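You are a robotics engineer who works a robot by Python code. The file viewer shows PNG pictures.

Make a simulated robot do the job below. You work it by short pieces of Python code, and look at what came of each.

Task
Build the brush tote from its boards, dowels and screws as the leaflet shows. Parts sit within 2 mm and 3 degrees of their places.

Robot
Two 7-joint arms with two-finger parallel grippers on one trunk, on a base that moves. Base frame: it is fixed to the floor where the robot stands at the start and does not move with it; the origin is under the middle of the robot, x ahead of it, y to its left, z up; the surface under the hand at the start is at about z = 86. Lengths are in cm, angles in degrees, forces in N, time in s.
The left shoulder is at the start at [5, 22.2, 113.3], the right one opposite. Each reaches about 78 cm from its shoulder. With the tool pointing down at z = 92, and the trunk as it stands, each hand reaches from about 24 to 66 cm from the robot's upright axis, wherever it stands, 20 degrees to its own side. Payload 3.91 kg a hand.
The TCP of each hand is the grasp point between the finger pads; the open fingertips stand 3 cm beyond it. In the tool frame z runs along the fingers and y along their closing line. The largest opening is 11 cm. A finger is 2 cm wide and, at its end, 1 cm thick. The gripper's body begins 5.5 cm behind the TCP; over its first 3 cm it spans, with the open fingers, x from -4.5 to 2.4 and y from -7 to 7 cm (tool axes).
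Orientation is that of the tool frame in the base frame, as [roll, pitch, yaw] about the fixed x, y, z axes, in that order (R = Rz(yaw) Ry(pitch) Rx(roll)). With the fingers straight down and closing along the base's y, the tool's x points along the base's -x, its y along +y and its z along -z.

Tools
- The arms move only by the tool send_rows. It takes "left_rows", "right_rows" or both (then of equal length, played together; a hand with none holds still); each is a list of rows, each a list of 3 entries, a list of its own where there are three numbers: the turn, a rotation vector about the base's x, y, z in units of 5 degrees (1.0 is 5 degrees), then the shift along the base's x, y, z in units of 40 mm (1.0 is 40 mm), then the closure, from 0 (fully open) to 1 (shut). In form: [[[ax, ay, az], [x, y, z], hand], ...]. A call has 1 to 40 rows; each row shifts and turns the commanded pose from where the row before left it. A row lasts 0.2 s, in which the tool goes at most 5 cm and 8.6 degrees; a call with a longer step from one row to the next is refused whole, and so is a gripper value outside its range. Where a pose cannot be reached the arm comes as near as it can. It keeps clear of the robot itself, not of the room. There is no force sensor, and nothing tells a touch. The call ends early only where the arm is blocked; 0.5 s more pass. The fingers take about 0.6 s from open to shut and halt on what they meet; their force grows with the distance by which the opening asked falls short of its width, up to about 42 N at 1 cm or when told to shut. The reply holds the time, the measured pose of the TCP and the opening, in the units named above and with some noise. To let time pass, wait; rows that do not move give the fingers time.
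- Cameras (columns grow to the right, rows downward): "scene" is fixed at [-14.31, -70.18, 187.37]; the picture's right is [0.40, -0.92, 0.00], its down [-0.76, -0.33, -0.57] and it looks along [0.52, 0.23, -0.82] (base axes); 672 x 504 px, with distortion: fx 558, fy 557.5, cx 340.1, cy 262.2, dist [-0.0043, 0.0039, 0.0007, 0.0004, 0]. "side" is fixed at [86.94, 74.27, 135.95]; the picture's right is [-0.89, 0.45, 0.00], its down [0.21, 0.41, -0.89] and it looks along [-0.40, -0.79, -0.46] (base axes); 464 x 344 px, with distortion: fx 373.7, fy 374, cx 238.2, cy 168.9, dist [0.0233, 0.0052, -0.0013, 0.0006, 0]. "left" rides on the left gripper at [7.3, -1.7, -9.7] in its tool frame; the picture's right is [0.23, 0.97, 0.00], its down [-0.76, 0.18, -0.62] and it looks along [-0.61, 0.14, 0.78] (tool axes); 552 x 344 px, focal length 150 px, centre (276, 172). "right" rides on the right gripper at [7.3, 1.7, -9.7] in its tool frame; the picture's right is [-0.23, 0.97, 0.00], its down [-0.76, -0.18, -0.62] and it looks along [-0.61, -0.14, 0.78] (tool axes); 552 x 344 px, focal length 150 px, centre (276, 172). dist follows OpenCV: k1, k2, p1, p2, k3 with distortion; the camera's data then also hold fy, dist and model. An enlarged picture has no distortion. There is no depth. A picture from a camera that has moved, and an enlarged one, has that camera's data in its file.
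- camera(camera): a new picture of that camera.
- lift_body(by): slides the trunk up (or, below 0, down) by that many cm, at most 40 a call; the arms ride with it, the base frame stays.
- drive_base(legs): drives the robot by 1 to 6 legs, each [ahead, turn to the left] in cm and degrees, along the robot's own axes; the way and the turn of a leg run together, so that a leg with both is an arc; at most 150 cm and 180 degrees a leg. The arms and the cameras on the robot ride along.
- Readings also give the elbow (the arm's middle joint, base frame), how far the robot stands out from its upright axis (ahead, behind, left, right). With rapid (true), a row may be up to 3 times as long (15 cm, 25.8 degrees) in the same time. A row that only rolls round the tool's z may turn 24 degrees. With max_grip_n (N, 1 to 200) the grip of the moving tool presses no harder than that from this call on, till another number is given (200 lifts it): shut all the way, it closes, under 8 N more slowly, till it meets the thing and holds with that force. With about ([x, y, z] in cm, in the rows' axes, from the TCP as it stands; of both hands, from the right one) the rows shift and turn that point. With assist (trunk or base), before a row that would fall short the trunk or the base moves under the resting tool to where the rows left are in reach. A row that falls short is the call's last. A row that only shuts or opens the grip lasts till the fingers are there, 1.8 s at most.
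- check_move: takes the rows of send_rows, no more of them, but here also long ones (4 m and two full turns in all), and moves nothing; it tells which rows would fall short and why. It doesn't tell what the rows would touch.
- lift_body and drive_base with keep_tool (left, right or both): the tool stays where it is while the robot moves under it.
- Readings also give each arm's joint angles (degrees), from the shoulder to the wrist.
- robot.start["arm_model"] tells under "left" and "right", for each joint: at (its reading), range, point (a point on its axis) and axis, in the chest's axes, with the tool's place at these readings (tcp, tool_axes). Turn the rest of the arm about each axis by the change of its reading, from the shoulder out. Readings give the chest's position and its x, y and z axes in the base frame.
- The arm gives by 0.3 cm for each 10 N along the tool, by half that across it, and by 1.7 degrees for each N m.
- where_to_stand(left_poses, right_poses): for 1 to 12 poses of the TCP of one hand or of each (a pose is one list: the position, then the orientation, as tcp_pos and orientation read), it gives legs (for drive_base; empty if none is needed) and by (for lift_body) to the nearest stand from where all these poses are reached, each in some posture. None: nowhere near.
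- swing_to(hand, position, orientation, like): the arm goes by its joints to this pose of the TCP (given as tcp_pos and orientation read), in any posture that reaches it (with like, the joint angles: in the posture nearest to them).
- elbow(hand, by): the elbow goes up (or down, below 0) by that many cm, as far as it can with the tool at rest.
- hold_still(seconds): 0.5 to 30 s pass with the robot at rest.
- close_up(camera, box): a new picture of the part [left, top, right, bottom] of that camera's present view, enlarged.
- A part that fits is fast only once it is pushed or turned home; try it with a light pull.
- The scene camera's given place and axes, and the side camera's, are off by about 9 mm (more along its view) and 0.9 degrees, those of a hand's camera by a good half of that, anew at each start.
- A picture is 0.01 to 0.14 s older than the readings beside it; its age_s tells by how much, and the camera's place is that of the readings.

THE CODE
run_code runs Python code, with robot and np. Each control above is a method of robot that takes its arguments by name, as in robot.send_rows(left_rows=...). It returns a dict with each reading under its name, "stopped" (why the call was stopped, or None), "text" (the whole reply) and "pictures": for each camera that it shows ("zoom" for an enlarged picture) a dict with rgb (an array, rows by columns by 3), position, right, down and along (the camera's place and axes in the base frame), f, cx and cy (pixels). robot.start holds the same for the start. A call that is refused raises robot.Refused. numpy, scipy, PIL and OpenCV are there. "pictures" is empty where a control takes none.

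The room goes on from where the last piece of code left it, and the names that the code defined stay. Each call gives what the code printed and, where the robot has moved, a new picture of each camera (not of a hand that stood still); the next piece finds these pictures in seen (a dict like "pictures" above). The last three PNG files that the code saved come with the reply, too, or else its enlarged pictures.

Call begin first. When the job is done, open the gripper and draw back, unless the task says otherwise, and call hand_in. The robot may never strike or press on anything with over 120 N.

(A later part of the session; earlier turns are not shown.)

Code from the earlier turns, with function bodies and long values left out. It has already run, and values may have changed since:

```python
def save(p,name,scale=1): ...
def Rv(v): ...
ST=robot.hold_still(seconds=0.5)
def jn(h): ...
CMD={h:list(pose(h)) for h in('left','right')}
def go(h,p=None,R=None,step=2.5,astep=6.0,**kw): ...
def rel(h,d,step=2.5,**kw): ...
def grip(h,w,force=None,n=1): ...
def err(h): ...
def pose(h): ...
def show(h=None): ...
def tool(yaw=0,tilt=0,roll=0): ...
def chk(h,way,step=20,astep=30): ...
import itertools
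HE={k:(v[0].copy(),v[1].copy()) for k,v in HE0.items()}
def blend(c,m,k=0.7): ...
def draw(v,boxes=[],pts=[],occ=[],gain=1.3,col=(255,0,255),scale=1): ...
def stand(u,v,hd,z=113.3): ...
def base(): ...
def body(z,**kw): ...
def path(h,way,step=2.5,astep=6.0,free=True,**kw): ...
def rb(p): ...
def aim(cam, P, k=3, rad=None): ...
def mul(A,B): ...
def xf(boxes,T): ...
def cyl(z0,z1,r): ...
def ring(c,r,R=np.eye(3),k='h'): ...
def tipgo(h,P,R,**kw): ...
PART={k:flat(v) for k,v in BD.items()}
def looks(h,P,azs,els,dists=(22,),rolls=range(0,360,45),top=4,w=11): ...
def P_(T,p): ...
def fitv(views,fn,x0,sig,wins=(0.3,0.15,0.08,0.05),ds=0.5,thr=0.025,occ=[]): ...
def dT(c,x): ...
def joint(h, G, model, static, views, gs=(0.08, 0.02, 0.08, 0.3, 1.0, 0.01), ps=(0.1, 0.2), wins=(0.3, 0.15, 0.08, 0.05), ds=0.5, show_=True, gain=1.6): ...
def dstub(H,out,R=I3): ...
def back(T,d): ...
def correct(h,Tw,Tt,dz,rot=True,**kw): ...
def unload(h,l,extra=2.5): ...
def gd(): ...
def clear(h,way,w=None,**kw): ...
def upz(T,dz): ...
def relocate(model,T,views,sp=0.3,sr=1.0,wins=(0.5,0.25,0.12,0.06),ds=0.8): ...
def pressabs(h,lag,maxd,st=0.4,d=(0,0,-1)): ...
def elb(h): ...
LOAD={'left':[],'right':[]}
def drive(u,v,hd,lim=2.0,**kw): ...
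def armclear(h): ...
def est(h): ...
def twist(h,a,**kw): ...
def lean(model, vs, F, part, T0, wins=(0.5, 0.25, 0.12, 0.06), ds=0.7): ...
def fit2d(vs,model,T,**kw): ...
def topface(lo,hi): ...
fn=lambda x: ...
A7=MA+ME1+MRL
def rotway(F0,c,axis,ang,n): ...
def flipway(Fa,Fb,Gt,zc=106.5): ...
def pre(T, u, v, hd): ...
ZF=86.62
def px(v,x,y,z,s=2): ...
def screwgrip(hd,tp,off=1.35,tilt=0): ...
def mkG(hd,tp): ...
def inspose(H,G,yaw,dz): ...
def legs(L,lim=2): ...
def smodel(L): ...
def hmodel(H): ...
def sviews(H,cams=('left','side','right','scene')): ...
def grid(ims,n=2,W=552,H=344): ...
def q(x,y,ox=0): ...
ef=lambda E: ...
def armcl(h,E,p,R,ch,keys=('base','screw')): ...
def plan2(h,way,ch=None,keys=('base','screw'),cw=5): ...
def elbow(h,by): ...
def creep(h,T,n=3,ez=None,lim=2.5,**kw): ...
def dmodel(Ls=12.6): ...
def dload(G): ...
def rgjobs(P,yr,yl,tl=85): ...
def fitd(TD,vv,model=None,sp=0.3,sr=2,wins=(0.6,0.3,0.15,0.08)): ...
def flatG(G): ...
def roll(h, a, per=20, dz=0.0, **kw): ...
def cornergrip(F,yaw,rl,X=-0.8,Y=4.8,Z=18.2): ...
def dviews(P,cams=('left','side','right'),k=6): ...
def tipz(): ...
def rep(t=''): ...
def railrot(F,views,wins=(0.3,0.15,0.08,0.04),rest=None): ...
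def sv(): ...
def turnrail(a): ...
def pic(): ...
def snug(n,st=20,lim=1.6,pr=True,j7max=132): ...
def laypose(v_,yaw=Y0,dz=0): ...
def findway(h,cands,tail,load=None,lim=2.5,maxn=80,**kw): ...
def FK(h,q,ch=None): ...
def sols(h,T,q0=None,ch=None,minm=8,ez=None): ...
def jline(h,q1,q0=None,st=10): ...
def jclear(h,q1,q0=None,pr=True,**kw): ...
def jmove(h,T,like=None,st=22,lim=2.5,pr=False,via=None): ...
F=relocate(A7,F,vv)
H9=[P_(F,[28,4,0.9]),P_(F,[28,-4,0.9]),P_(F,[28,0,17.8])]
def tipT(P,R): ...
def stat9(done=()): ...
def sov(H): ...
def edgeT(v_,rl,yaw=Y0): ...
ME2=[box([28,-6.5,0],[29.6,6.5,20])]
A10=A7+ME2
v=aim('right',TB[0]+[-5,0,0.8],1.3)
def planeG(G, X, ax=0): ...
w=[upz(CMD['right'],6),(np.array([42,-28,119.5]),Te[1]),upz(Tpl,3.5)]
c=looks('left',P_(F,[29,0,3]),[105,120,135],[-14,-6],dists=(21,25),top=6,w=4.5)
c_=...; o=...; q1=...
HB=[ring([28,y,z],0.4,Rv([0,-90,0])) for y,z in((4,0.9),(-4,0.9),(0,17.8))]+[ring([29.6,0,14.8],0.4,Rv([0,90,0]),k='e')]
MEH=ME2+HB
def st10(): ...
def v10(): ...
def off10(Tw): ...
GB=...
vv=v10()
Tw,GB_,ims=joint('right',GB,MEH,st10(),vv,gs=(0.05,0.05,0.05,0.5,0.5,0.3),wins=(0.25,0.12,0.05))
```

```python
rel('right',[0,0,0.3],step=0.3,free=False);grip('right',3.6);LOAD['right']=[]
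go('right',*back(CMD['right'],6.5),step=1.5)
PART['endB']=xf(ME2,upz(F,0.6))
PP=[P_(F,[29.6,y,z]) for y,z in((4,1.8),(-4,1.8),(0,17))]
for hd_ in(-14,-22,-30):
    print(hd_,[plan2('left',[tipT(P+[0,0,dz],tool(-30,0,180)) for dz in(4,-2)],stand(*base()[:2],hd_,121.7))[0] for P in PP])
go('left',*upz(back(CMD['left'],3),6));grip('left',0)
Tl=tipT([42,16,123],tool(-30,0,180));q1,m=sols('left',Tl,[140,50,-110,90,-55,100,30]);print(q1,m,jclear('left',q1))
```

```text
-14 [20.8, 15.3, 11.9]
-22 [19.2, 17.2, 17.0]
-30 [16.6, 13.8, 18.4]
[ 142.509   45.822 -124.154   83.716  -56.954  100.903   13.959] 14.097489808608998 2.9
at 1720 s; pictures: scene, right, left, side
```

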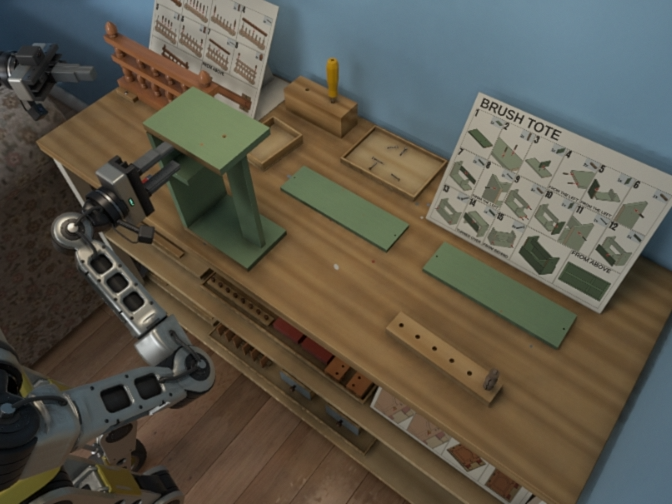

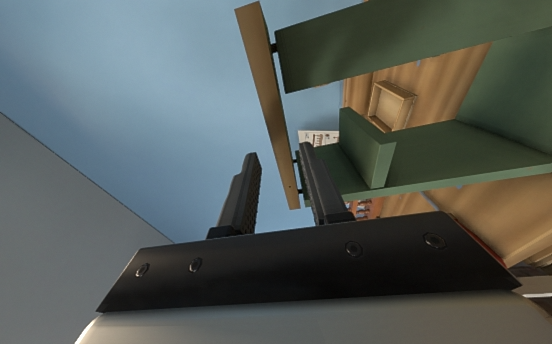

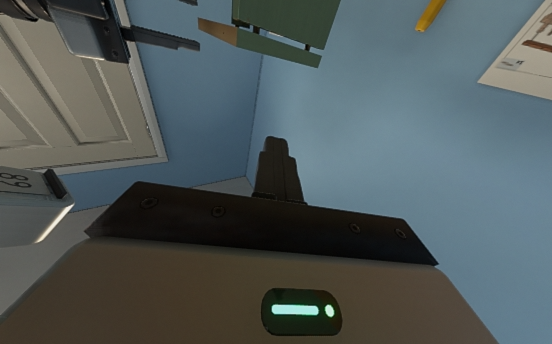

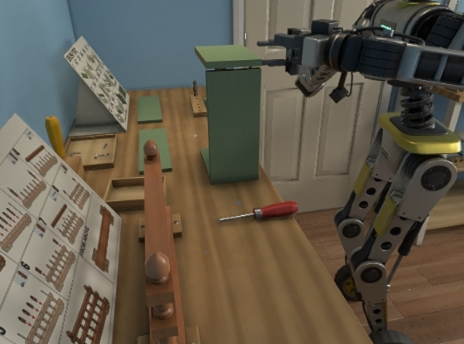

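```python
jmove('left',Tl,like=q1)
Rp=tool(-30,0,180)
def pushat(h,P,R,gap,lag,adv):
    tipgo(h,P+[0,0,gap+2],R);tipgo(h,P+[0,0,gap+0.3],R,step=1)
    tot=0;log=[];l=0;z0=pose(h)[0][2]
    while l<lag and z0-pose(h)[0][2]<adv+0.3 and tot<4:
        s=min(0.35,max(lag+0.1-l,0.1));rel(h,[0,0,-s],step=0.35,free=False,tol=4.5,check=False);tot+=s;l=err(h)[0][2];log.append((pose(h)[0][2]-3-P[2],l))
    print(' (gap,lag)',' '.join('%.2f,%.2f'%a for a in log));unload(h,max(l,0),1.5)
for P in PP: pushat('left',P,Rp,0.62,1.1,0.3)
def gv(): return [draw(aim('right',P_(F,[28,0,17]),4),gain=1.8),draw(aim('right',P_(F,[28,0,1]),5),gain=1.8),draw(aim('side',P_(F,[28,0,2]),6),gain=1.5)]
save(grid(gv(),3),'a.png',1.15)
```

```text
to [ 143.   46. -124.   84.  -57.  101.   14.] margin 14 clear 2.9
left [ 42.06  16.04 125.97] err [ 0.04  0.03 -0.02] [ 0.1 -0.   0.1] w 0.01 q [ 142   46 -124   83  -57  101   14]
 (gap,lag) 0.49,-0.06 0.47,0.27 0.49,0.64 0.27,0.77 0.31,1.16
 (gap,lag) 0.58,0.01 0.28,0.06
 (gap,lag) 0.49,-0.08 0.37,0.15 0.39,0.52 0.33,0.81 0.19,1.02
at 1748 s; pictures: scene, left, side, t.png, a.png
```

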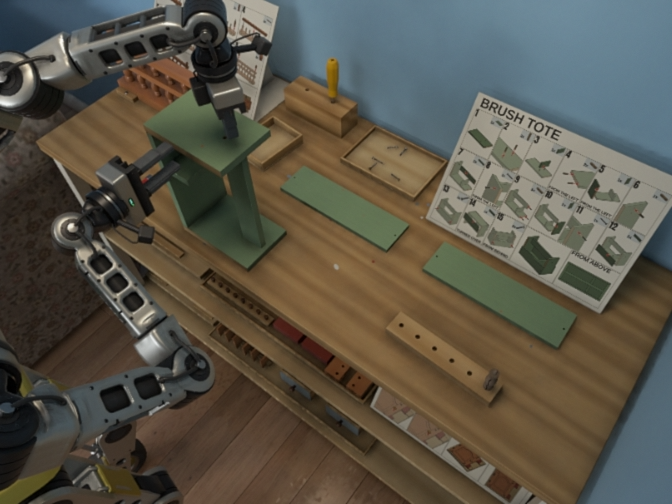

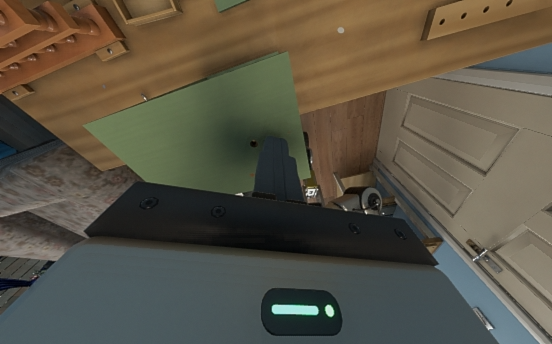

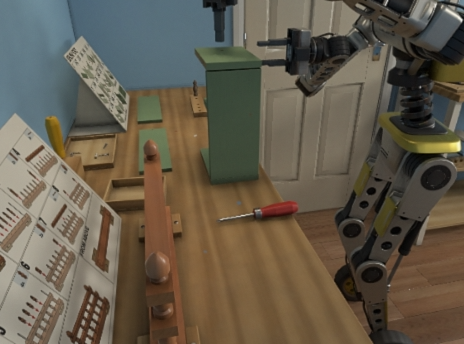

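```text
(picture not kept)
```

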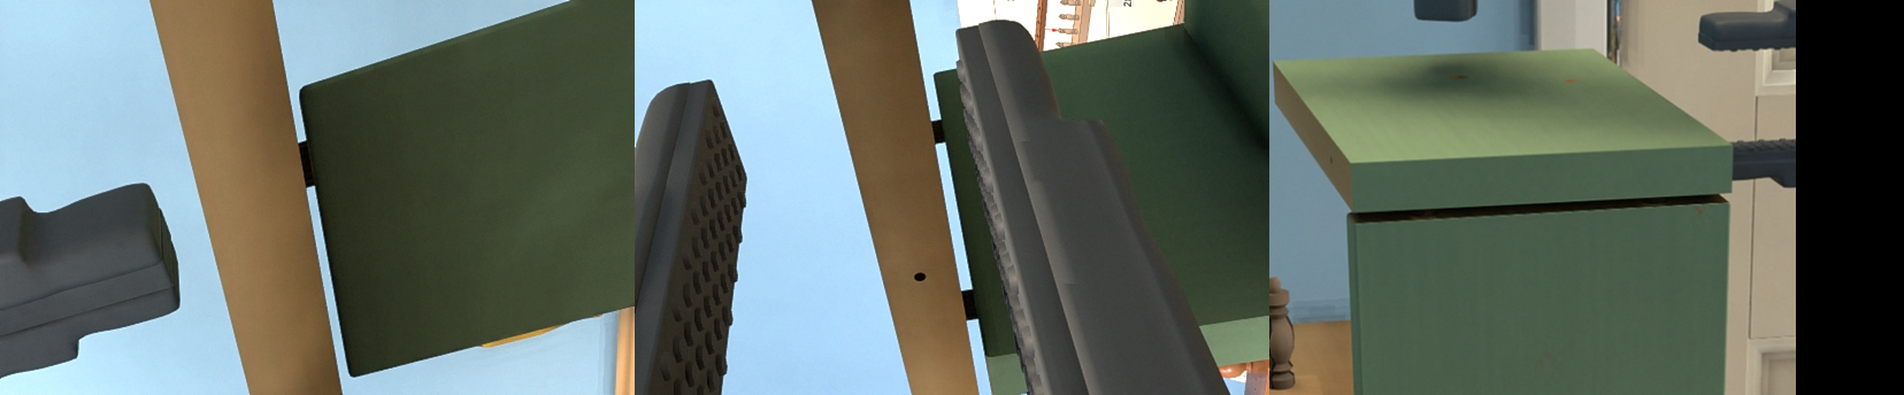

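```python
for k,lag in((1,1.7),(0,1.9),(2,1.9),(1,2.2),(0,2.1)): pushat('left',PP[k],Rp,0.35 if lag<2 else 0.15,lag,0.8)
save(grid(gv(),3),'a.png',1.15)
```

```text
(gap,lag) 0.25,-0.05 0.24,0.29 0.22,0.62 0.20,0.95 0.16,1.26 0.11,1.56 0.12,1.81
 (gap,lag) 0.26,-0.04 0.05,0.10 0.03,0.43 0.01,0.76 0.02,1.12 0.00,1.45 -0.02,1.78 -0.03,1.99
 (gap,lag) 0.31,0.01 0.22,0.27 0.19,0.59 0.03,0.78 -0.02,1.08 0.04,1.49 0.03,1.83 0.03,2.00
 (gap,lag) -0.01,-0.11 0.09,0.34 0.08,0.68 0.07,1.02 0.06,1.36 0.04,1.69 0.04,2.04 0.04,2.30
 (gap,lag) 0.12,0.02 -0.01,0.24 -0.02,0.58 -0.03,0.92 -0.04,1.26 -0.04,1.61 -0.04,1.96 -0.04,2.20
at 1789 s; pictures: scene, left, side, t.png, a.png
```

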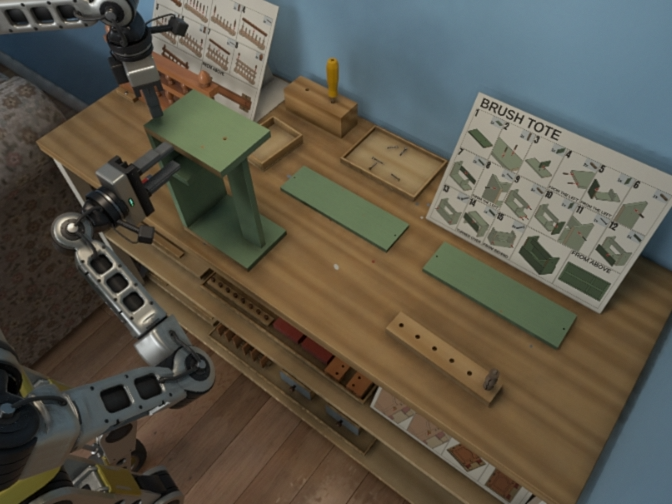

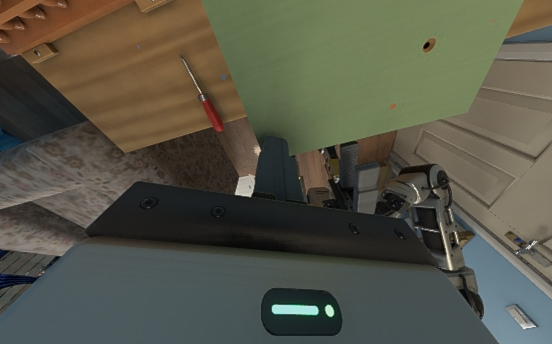

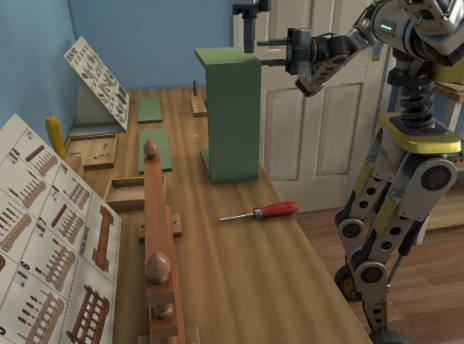

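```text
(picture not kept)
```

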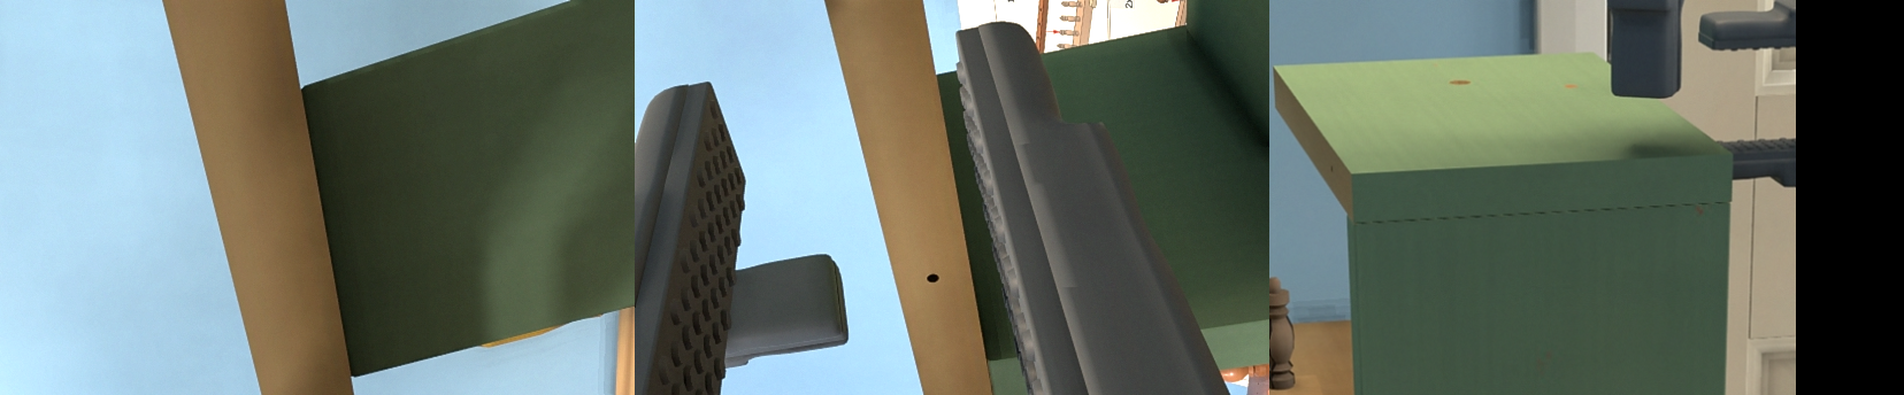

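```python
zc=P_(est('right'),HE['right'][0])[2];zj=P_(F,[28,0,9])[2];print(zc,zj)
rel('right',[0,0,zj-zc+0.02]);grip('right',6)
Hs=P_(F,[29.6,0,14.8])
Rq=tool(-30,0,180);go('left',Hs+[0,0,16.5]-Rq@HE['left'][0],Rq)
ims=[draw(aim('right',P_(F,[28,0,16]),5),gain=1.8),draw(aim('right',P_(F,[28,0,1]),6),gain=1.8),draw(aim('left',Hs,6),gain=1.6)[110:230,180:372]]
save(grid(ims,3),'a.png',1.15)
vv=[aim('right',P_(F,[22,0,9]),1.1),aim('side',P_(F,[14,0,10]),2.6),aim('scene',P_(F,[14,0,8]),3),aim('left',P_(F,[29,0,10]),1.2)]
F=relocate(A10,F,vv);PART['base']=xf(A10,F);del PART['endB'];Hs=P_(F,[29.6,0,14.8]);print(Hs)
```

```text
115.70634281390633 115.62466401263566
 fit [-0.031  0.056 -0.049 -0.295  0.022  0.172] n 666 med 0.026 sd [0.01 0.01 0.01 0.03 0.02 0.05]
[ 48.287  -7.805 117.197]
at 1792 s; pictures: scene, right, left, side, a.png, t.png
```

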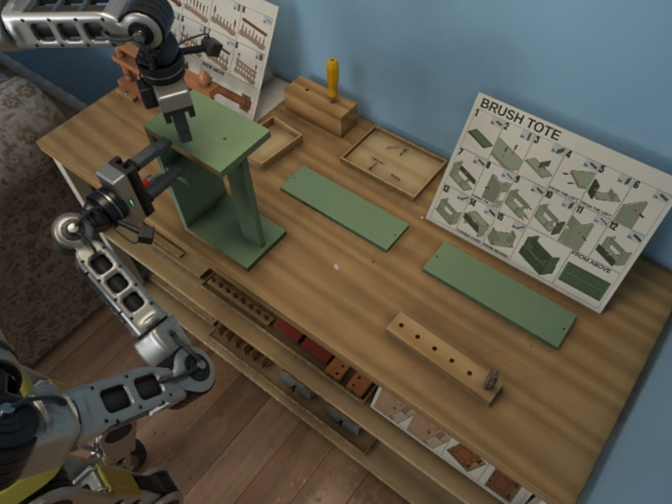

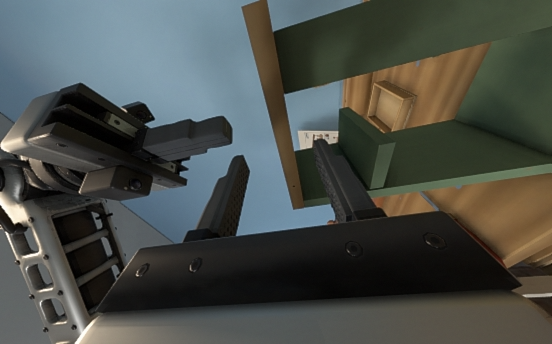

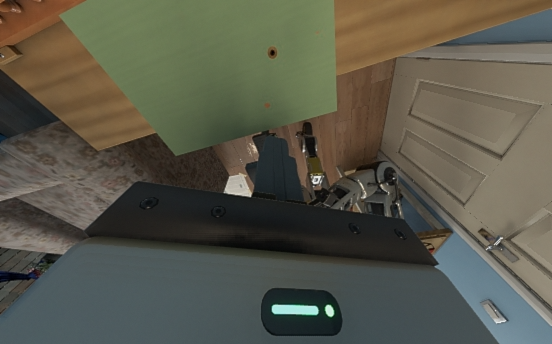

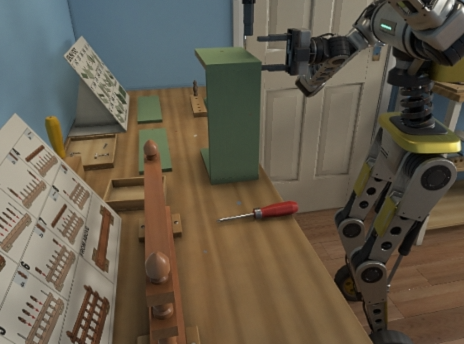

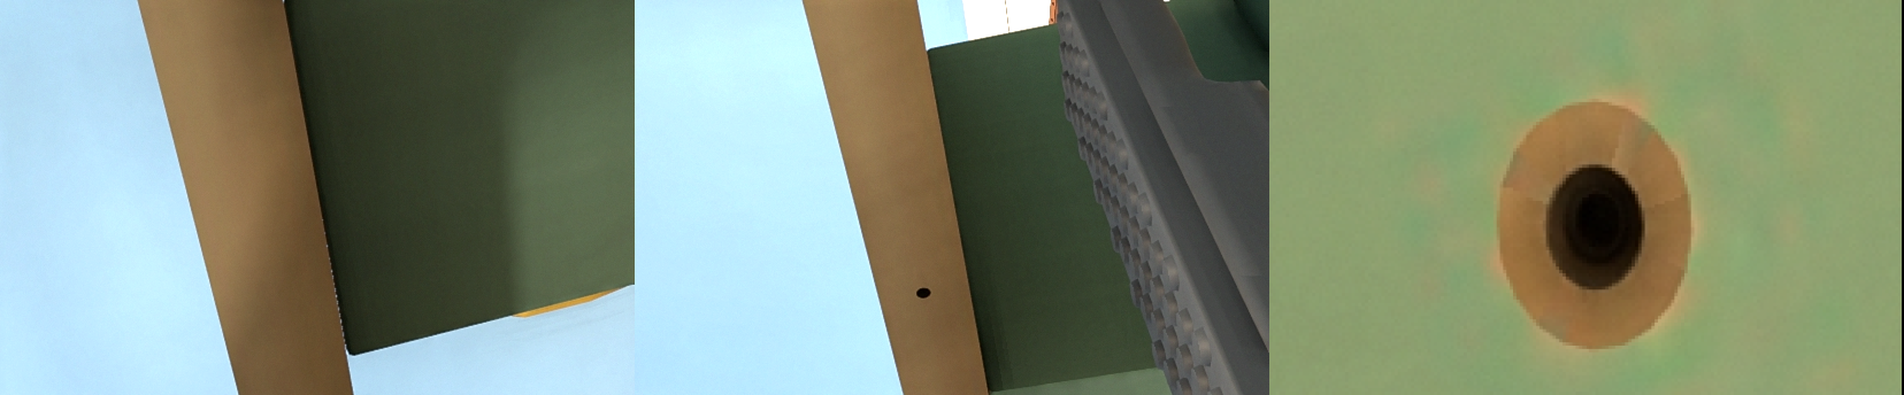

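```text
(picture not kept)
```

```python
QV=[145,62,-115,110,-62,100,45]
def parkv(h,z=125,a=34,l=30,**kw):
    s=1 if h=='left' else -1;T=(rb([a,s*l,z]),tool(base()[2],6,180))
    if jn(h)[5]>40 and jn(h)[0]>60 and clear(h,[CMD[h],T],load=LOAD[h],pr=False)>2 and 'every row' in chk(h,[T],10,20): go(h,*T);show(h)
    else: jmove(h,T,like=QV,**kw)
rel('left',[0,0,2]);parkv('left')
grip('right',2);go('right',[33,-16,120]);parkv('right')
drive(7.3,-20,68);show('right');print(elb('right'))
hd1=np.array([85.4,-15.7,87.0]);tp1=np.array([85.33,-19.2,86.79]);hS1=np.array([81.78,-17.35,87]);tS1=np.array([84.8,-17.43,86.79])
for R_ in(tool(0,0,0),tool(0,0,180),tool(90,0,180),tool(-90,0,180)): print(plan2('right',[tipT([83.2,-17.4,91],R_),tipT([83.2,-17.4,86.7],R_)]))
```

```text
to [ 149.   66. -113.  113.  -61.  105.   46.] margin 10 clear 2.4
Traceback (most recent call last):
  File "code232", line 6, in <module>
    rel('left',[0,0,2]);parkv('left')
                        ~~~~~^^^^^^^^
  File "code232", line 5, in parkv
    else: jmove(h,T,like=QV,**kw)
          ~~~~~^^^^^^^^^^^^^^^^^^
  File "code200", line 14, in jmove
    q1,m=sols(h,T,like);c=jclear(h,q1);print('to',q1.round(),'margin',round(m),'clear',c);assert c>lim
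                                                                                                 ^^^^^
AssertionError
at 1792 s; pictures: scene, left, side
```

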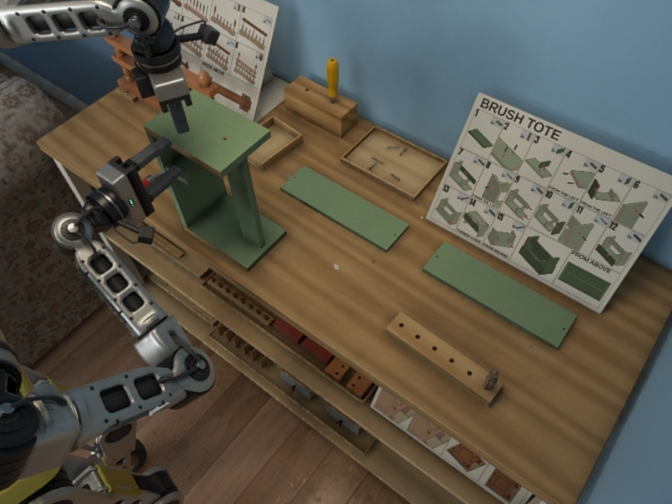

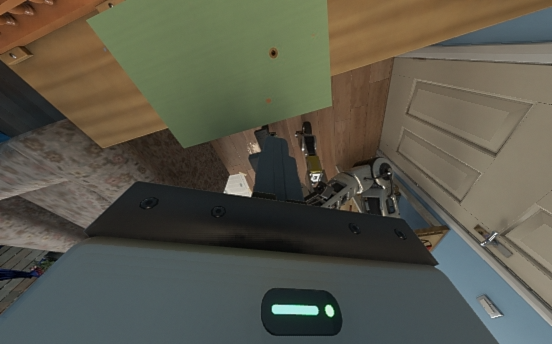

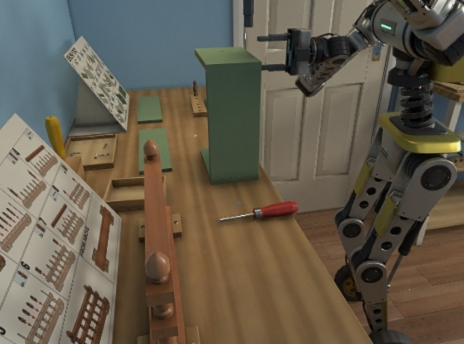

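```python
go('right',[34,-10,116.3]);grip('right',2);go('right',[34,-20,120])
rel('left',[0,0,1.5]);parkv('left')
parkv('right')
drive(7.3,-20,68);show('right');print(elb('right'))
hd1=np.array([85.4,-15.7,87.0]);tp1=np.array([85.33,-19.2,86.79]);hS1=np.array([81.78,-17.35,87]);tS1=np.array([84.8,-17.43,86.79])
for R_ in(tool(0,0,0),tool(0,0,180),tool(90,0,180),tool(-90,0,180)): print(plan2('right',[tipT([83.2,-17.4,91],R_),tipT([83.2,-17.4,86.7],R_)]))
```

```text
left [ 32.19  18.53 124.92] err [ 0.13  0.02 -0.08] [-0.1  0.1 -0.1] w 0.01 q [ 154   65 -120  112  -60  103   44]
to [ 151.   66. -115.  113.  -61.  105.   46.] margin 10 clear 6.4
right [ 17.44 -39.59 124.88] err [-0.06  0.07 -0.07] [ 0.  -0.1 -0.1] w 2.01 q [ 152   66 -116  114  -61  105   46]
base [  7.5 -20.   68.2] ([[0.0, -35.0], [23.0, 0.0], [0.0, 117.0]], np.float64(4.6), 'base')
right [ 47.86   0.5  125.04] err [0. 0. 0.] [0. 0. 0.] w 2.01 q [ 152   66 -116  113  -61  105   46]
[ 57.221 -26.493 133.47 ]
(38.3, array([ 36.,  86., -51.,  52.,  96., -77.,  33.]), array([ 59., -31., 120.]))
(38.3, array([ 37.,  86., -51.,  52., -84.,  77.,  33.]), array([ 59., -31., 120.]))
(38.3, array([ 37.,  86., -51.,  52., -84.,  77., -57.]), array([ 59., -31., 120.]))
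(38.3, array([ 36.,  86., -51.,  52., -84.,  77., 123.]), array([ 59., -31., 120.]))
at 1823 s; pictures: scene, right, left, side
```

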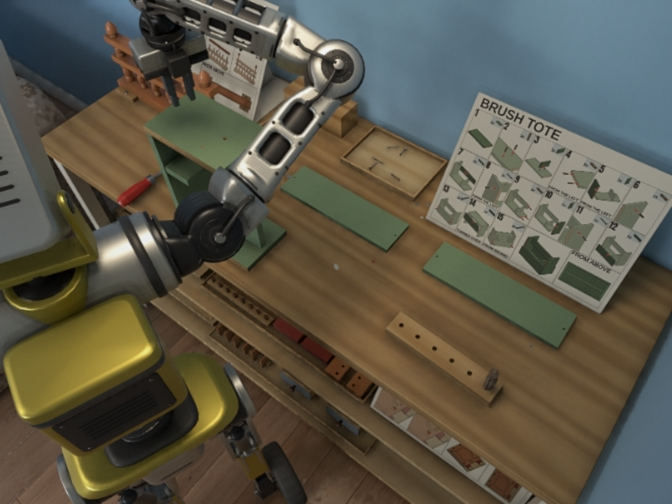

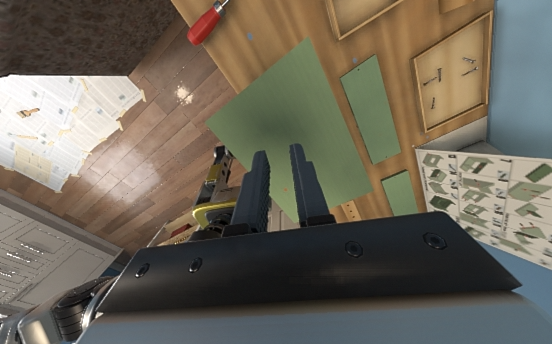

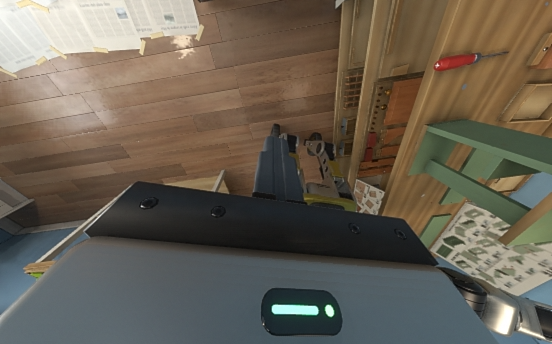

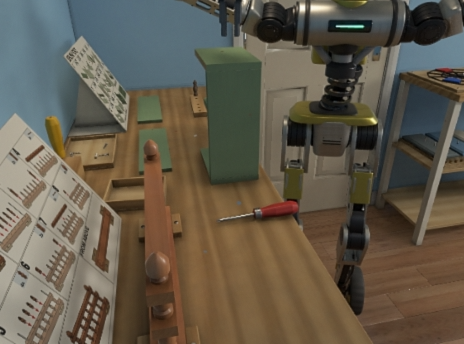

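```python
SC={'L1':(hd1,tp1,3.5),'S1':(hS1,tS1,3.0),'S2':(np.array([82.9,-25.35,87]),np.array([83.64,-22.37,86.79]),3.0),'S3':(np.array([92.5,-18.75,87]),np.array([90.45,-16.45,86.79]),3.0),'S4':(np.array([93.25,-20.7,87]),np.array([90.25,-20.7,86.79]),3.0)}
def sframe(hd,tp,L):
    z=hd-tp;z=z/np.linalg.norm(z);y=np.cross([0,0,1],z);y/=np.linalg.norm(y);return hd-L*z,np.c_[np.cross(y,z),y,z]
def smod(L): return [cyl(0.4,L-0.28,0.195),ring([0,0,L],0.385,k='e'),ring([0,0,L-0.05],0.385,k='e')]
def sfit(k,views):
    hd,tp,L=SC[k];T=sframe(hd,tp,L);f=lambda x:mul(dT((hd+tp)/2,[x[0],x[1],0,0,0,x[2]]),T)
    x,n,med=fitv(views,lambda x,j:xf(smod(L),f(x)),np.zeros(3),[0.2,0.2,4],wins=(0.25,0.15,0.08),ds=0.12,thr=0.03);T=f(x);SC[k]=(P_(T,[0,0,L]),T[0],L);print(k,x.round(2),n,round(med,3));return T
def sdraw(v): return draw(v,[b for k in SC for b in xf(smod(SC[k][2]),sframe(*SC[k]))],pts=[SC[k][1] for k in SC],gain=1.5)
R0s=tool(0,0,180)
w=[(np.array([62,-14,123.]),tool(50,5,180)),tipT([76,-20,106],tool(20,0,180))];print(clear('right',[CMD['right']]+w));path('right',w);show('right');print(armclear('right'))
body(116);grip('right',1.2);tipgo('right',[82,-19.5,92.5],R0s);show('right');print(armclear('right'))
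v=aim('right',[84,-20.5,87],4)
for k in('L1','S1','S2'): sfit(k,[v])
save(sdraw(v),'a.png',2)
```

```text
3.4634613068933087
Traceback (most recent call last):
  File "code234", line 10, in <module>
    w=[(np.array([62,-14,123.]),tool(50,5,180)),tipT([76,-20,106],tool(20,0,180))];print(clear('right',[CMD['right']]+w));path('right',w);show('right');print(armclear('right'))
                                                                                                                          ~~~~^^^^^^^^^^^
  File "code26", line 81, in path
    r=_path(h,way,step,astep,**kw)
  File "code22", line 6, in path
    if 'every row' not in t: raise RuntimeError(t)
                             ^^^^^^^^^^^^^^^^^^^^^
RuntimeError: right hand would fall short: row 2, 3, 4, 5, 6 (row 2: joint 1, 6 at its end (1 is at the shoulder); short by 4.8 cm and 4.0 degrees; another posture of the arm reaches the last pose; with assist the robot looks for a place from which the rows are in reach)
at 1823 s; pictures: scene, side
```

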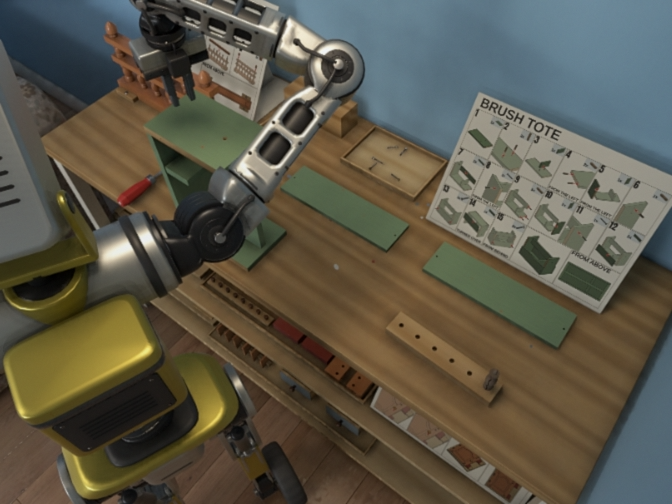

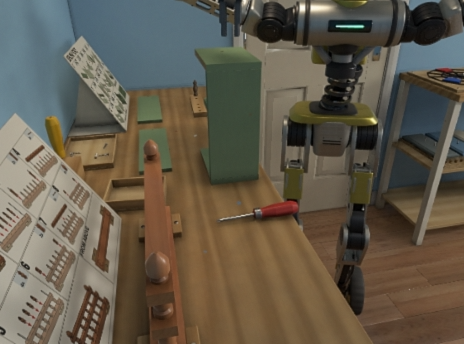

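```python
cands=[[(np.array(a,float),tool(60,t,180)),(np.array(b,float),tool(30,0,180))] for a,b,t in itertools.product(([66,0,123],[68,-6,122],[64,4,123]),([78,-10,108],[76,-4,110],[78,-16,104]),(10,25))]
tail=[tipT([82,-19.5,94],R0s)]
w=findway('right',cands,tail)
path('right',w+tail);show('right');print(armclear('right'))
body(117);grip('right',1.2);tipgo('right',[82,-19.5,92.5],R0s);show('right');print(armclear('right'))
v=aim('right',[84,-20.5,87],4)
for k in('L1','S1','S2'): sfit(k,[v])
save(sdraw(v),'a.png',2)
```

```text
found after 1
right [ 81.83 -19.61  96.87] err [-0.1  -0.07 -0.08] [-0.1 -0.1 -0. ] w 2.01 q [ 125   95 -133   61  -88   81   35]
(np.float64(8.4), 'wall')
chest [  7.362 -19.857 117.04 ] [43.2, 29.3, 55.4, 79.0]
right [ 82.06 -19.63  95.51] err [ 0.04 -0.08  0.01] [ 0.2 -0.  -0.2] w 1.19 q [ 125   96 -124   62  -93   89   36]
(np.float64(8.2), 'wall')
L1 [ 0.02  0.   -0.56] 29 0.007
S1 [0.12 0.06 2.64] 24 0.01
S2 [0.06 0.14 1.67] 28 0.007
at 1831 s; pictures: scene, right, left, side, t.png, a.png
```

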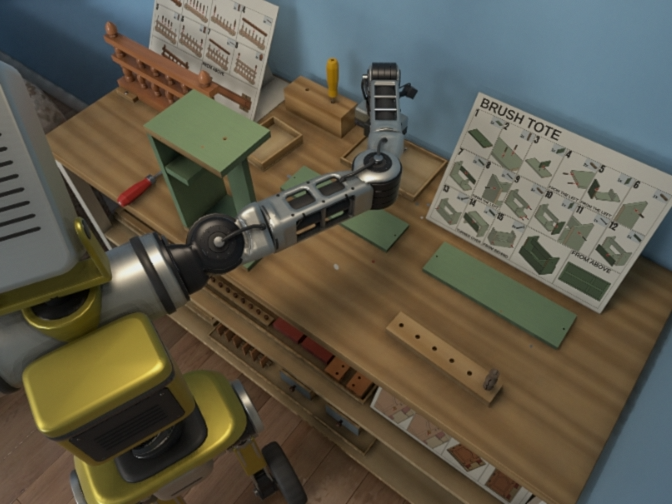

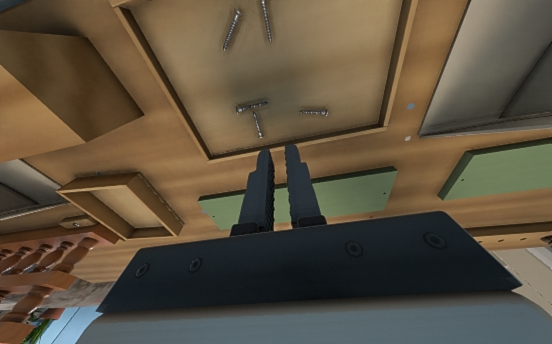

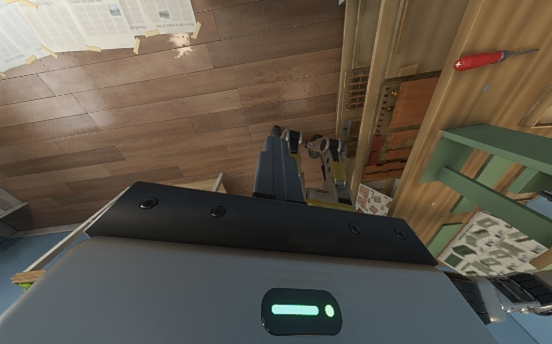

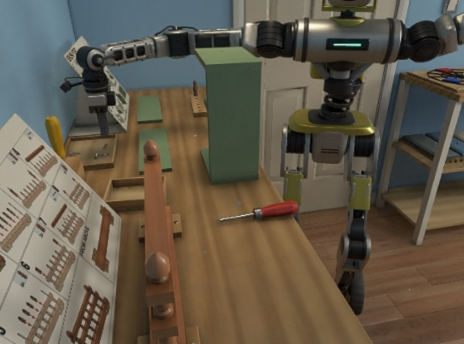

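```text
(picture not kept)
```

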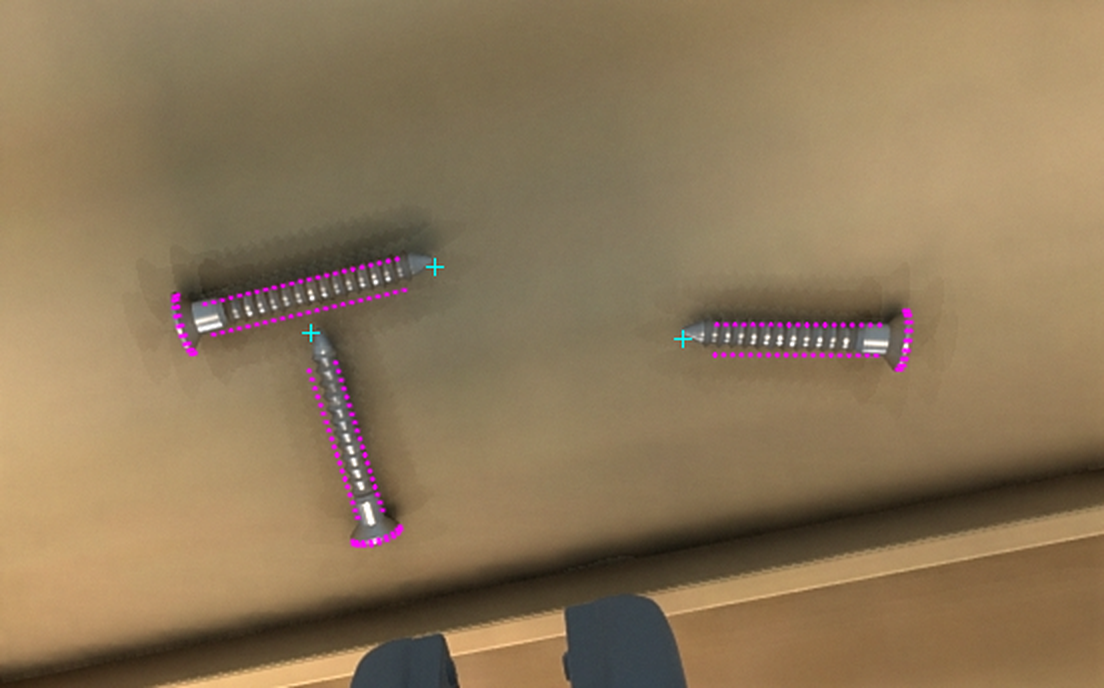

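```python
def setS(k,v,h_,t_,s=2): SC[k]=(px(v,*h_,ZF+0.38,s),px(v,*t_,ZF+0.17,s),SC[k][2]);print(k,SC[k][0].round(2),SC[k][1].round(2),np.linalg.norm(SC[k][0]-SC[k][1]).round(2))
setS('L1',v,(184,323),(431,262));setS('S1',v,(376,537),(318,331));setS('S2',v,(905,341),(683,333))
def takescrew(P,R,h='right',low=0.0):
    grip(h,1.2)
    tipgo(h,P+[0,0,2.5],R,step=1.5);tipgo(h,P+[0,0,0.7+low],R,step=0.7)
    e=err(h)[0];rel(h,-0.6*e*[1,1,0],free=False)
    im=draw(aim(h,P,6),gain=1.5)
    log=pressabs(h,0.3,1.3,st=0.2);print('floor',(P_(pose(h),[0,0,3])-P).round(2))
    rel(h,[0,0,log[-1][1]-0.03],step=0.3,free=False)
    w=grip(h,0,force=20,n=2);T=est(h);rel(h,[0,0,3],step=1,free=False);print('w',w,ST[h+'_grip_width'])
    return [im,draw(aim(h,P_(est(h),[0,0,3]),6),gain=1.5)]
P,R=screwgrip(*SC['S1'][:2]);R=Rv([0,0,180])@R
ims=takescrew(P,R);assert ST['right_grip_width']>0.15
R2=tool(-90,0,180);P2=np.array([86.2,-23.6,ZF])
print(chk('right',[tipT(P2+[0,0,3],tool(-45,0,180)),tipT(P2+[0,0,3],R2),tipT(P2,R2)],10,20))
save(grid(ims),'a.png',1.2)
```

```text
L1 [ 85.46 -15.7   87.  ] [ 85.4  -19.16  86.79] 3.47
S1 [ 81.86 -17.34  87.  ] [ 84.89 -17.4   86.79] 3.04
S2 [ 82.99 -25.25  87.  ] [ 83.72 -22.32  86.79] 3.03
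 (adv,lag) 0.12,0.06 0.33,0.05 0.58,-0.00 0.63,0.15 0.63,0.35
floor [-0.07  0.02  0.03]
w 0.29 0.29
every row is in reach
at 1838 s; pictures: scene, right, side, t.png, a.png
```

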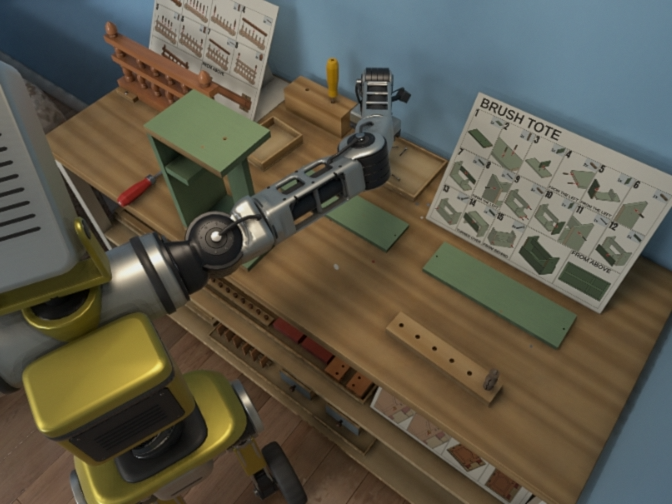

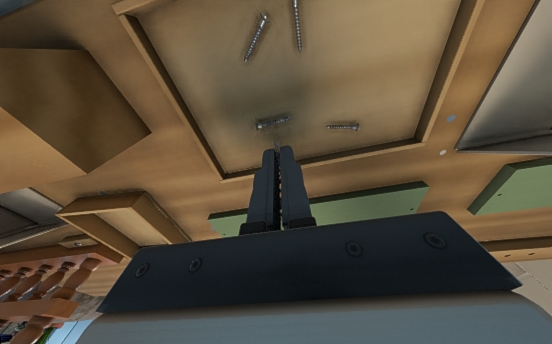

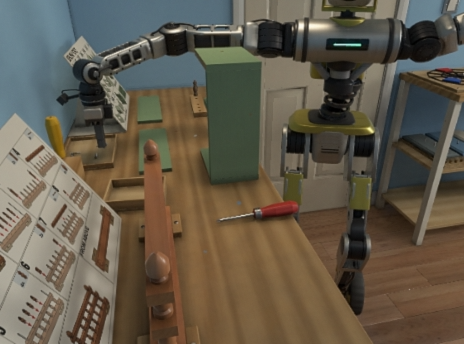

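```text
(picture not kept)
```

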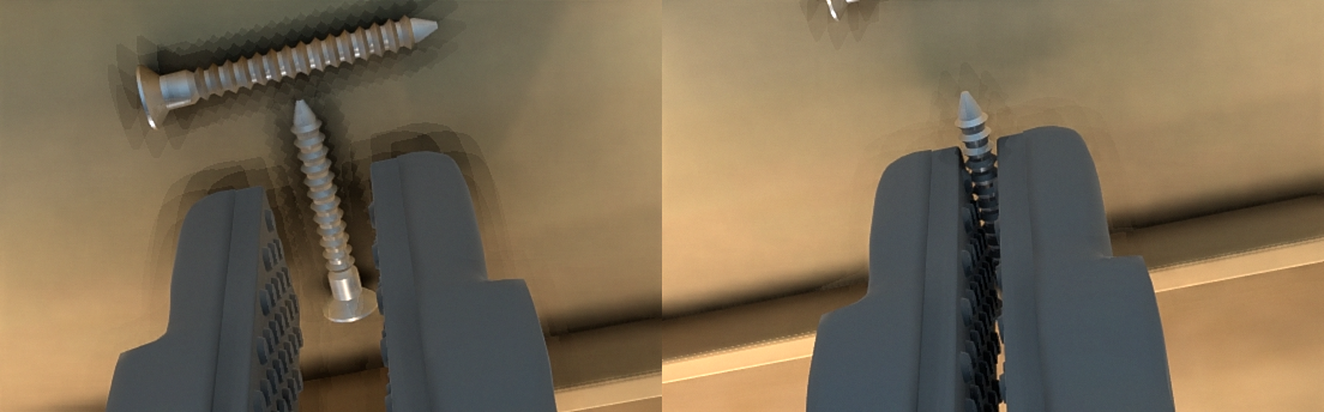

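```python
def putscrew(P,R,h='right'):
    tipgo(h,P+[0,0,0.5],R,step=1);log=pressabs(h,0.2,1.0,st=0.2);rel(h,[0,0,log[-1][1]-0.02],step=0.3,free=False)
    grip(h,0.8);grip(h,1.3);rel(h,[0,0,4],step=1)
path('right',[tipT(P2+[0,0,3],tool(-45,0,180)),tipT(P2+[0,0,3],R2)]);putscrew(P2,R2)
SC['S1']=(P2+[0,1.35,0.38],P2+[0,-1.65,0.17],3.0)
P,R=screwgrip(*SC['L1'][:2])
path('right',[tipT([84.5,-20,91.5],tool(0,0,180)),tipT(P+[0,-3,4.5],R)]);show('right')
v=aim('right',[85.5,-20.5,87],3.5);save(sdraw(v),'b.png',2)
ims=takescrew(P,R);del SC['L1'];save(grid(ims),'a.png',1.2)
```

```text
(adv,lag) 0.03,0.09 0.13,0.19 0.43,-0.00 0.47,0.16 0.48,0.29
right [ 85.4  -20.03  93.96] err [-0.04  0.02 -0.16] [ 0.1 -0.   0. ] w 1.28 q [  98   87 -109   45  -81   82  -63]
 (adv,lag) 0.11,-0.10 0.24,-0.03 0.50,-0.09 0.53,0.08 0.53,0.28 0.53,0.40
floor [-0.08  0.28 -0.02]
w 0.29 0.29
at 1863 s; pictures: scene, right, side, b.png, t.png, a.png
```

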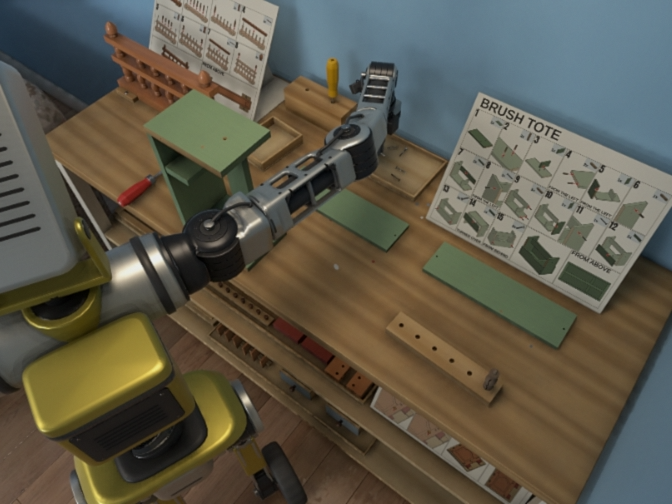

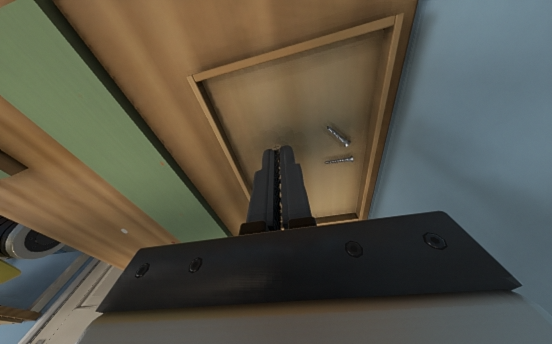

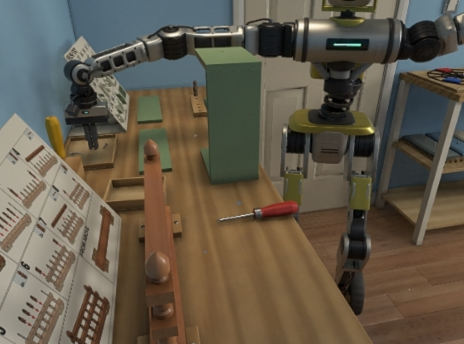

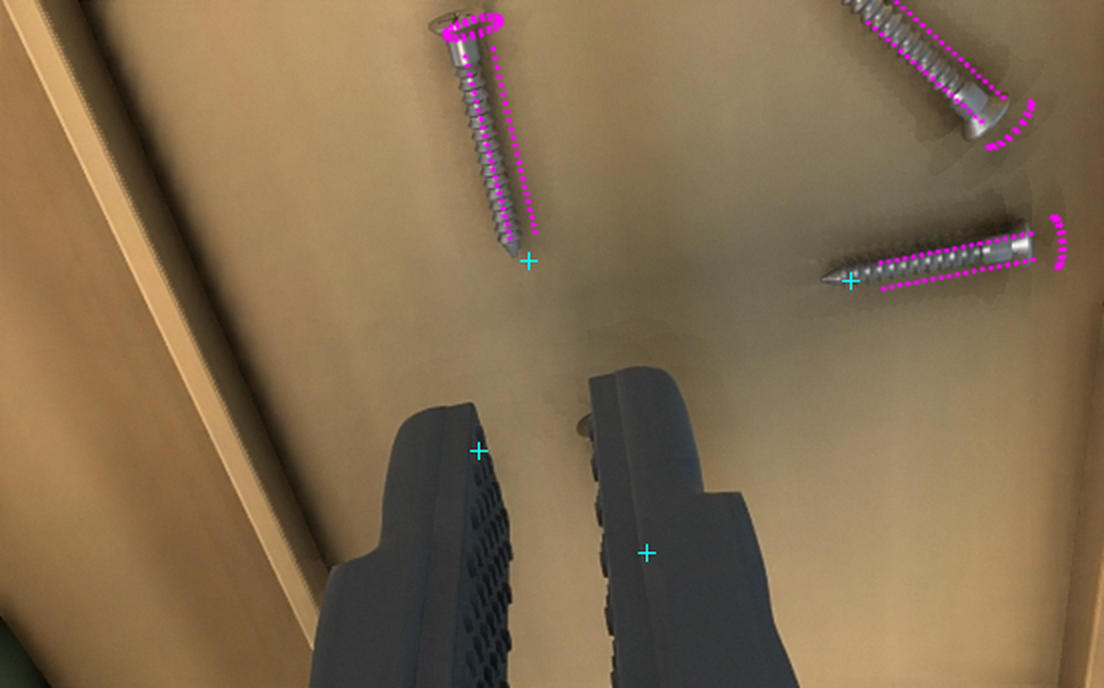

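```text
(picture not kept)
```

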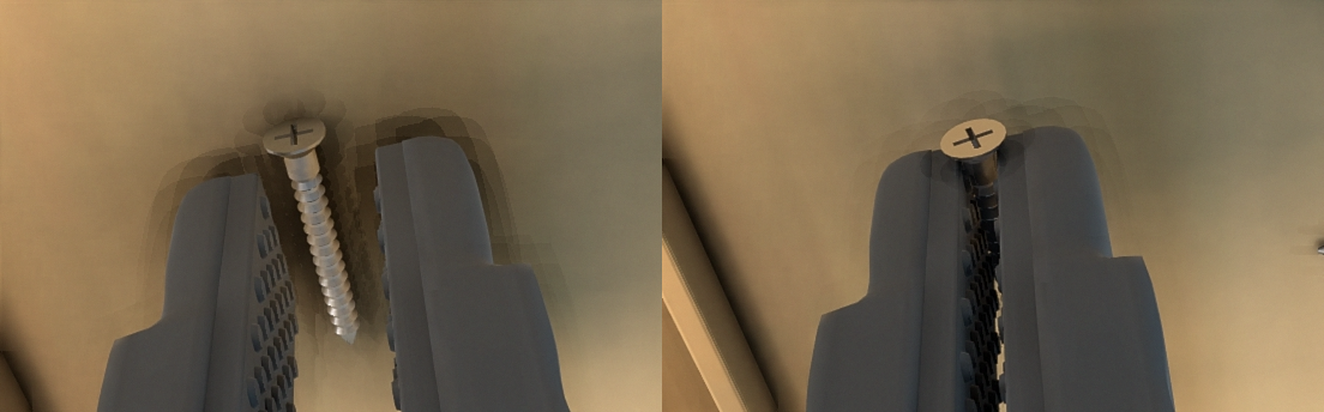

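```python
Gs=mkG([1.18,0,2.67],np.array([-2.31,0,2.86]))
def fromtray():
    go('right',[80,-17,101],tool(50,0,180));body(121.7)
    path('right',[(np.array([78,-10,110.]),tool(50,0,180)),(np.array([66,0,124.]),tool(60,10,180)),(rb([37,-29,125]),tool(base()[2],6,180))]);show('right')
fromtray()
drive(-10,-10,0)
Ti=inspose(Hs,Gs,5,5);pl=plan2('right',[upz(Ti,3),inspose(Hs,Gs,5,-1)]);print(pl)
T1=(np.array([42,-24,126.]),Ti[1]);q1,m=sols('right',T1,[60,25,-50,115,0,-75,-120]);print(q1,m,jclear('right',q1))
```

```text
chest [  7.38  -19.751 121.65 ] [43.2, 29.3, 55.4, 72.8]
right [ 48.11   3.37 124.95] err [-0.03 -0.12 -0.03] [-0.   0.1 -0.1] w 0.29 q [124  64 -87 109 -68 112  50]
base [-10.   -9.4  -0.4] ([[0.0, -98.0], [-20.0, 0.0], [0.0, 30.0]], np.float64(4.2), 'base')
(30.4, array([  92.,   15.,  -79.,  103.,    9.,  -84., -101.]), array([ 24., -38., 123.]))
[  62.974   39.055  -48.124  127.301    7.712  -78.192 -122.752] 16.69942608656868 8.9
at 1878 s; pictures: scene, right, left, side
```

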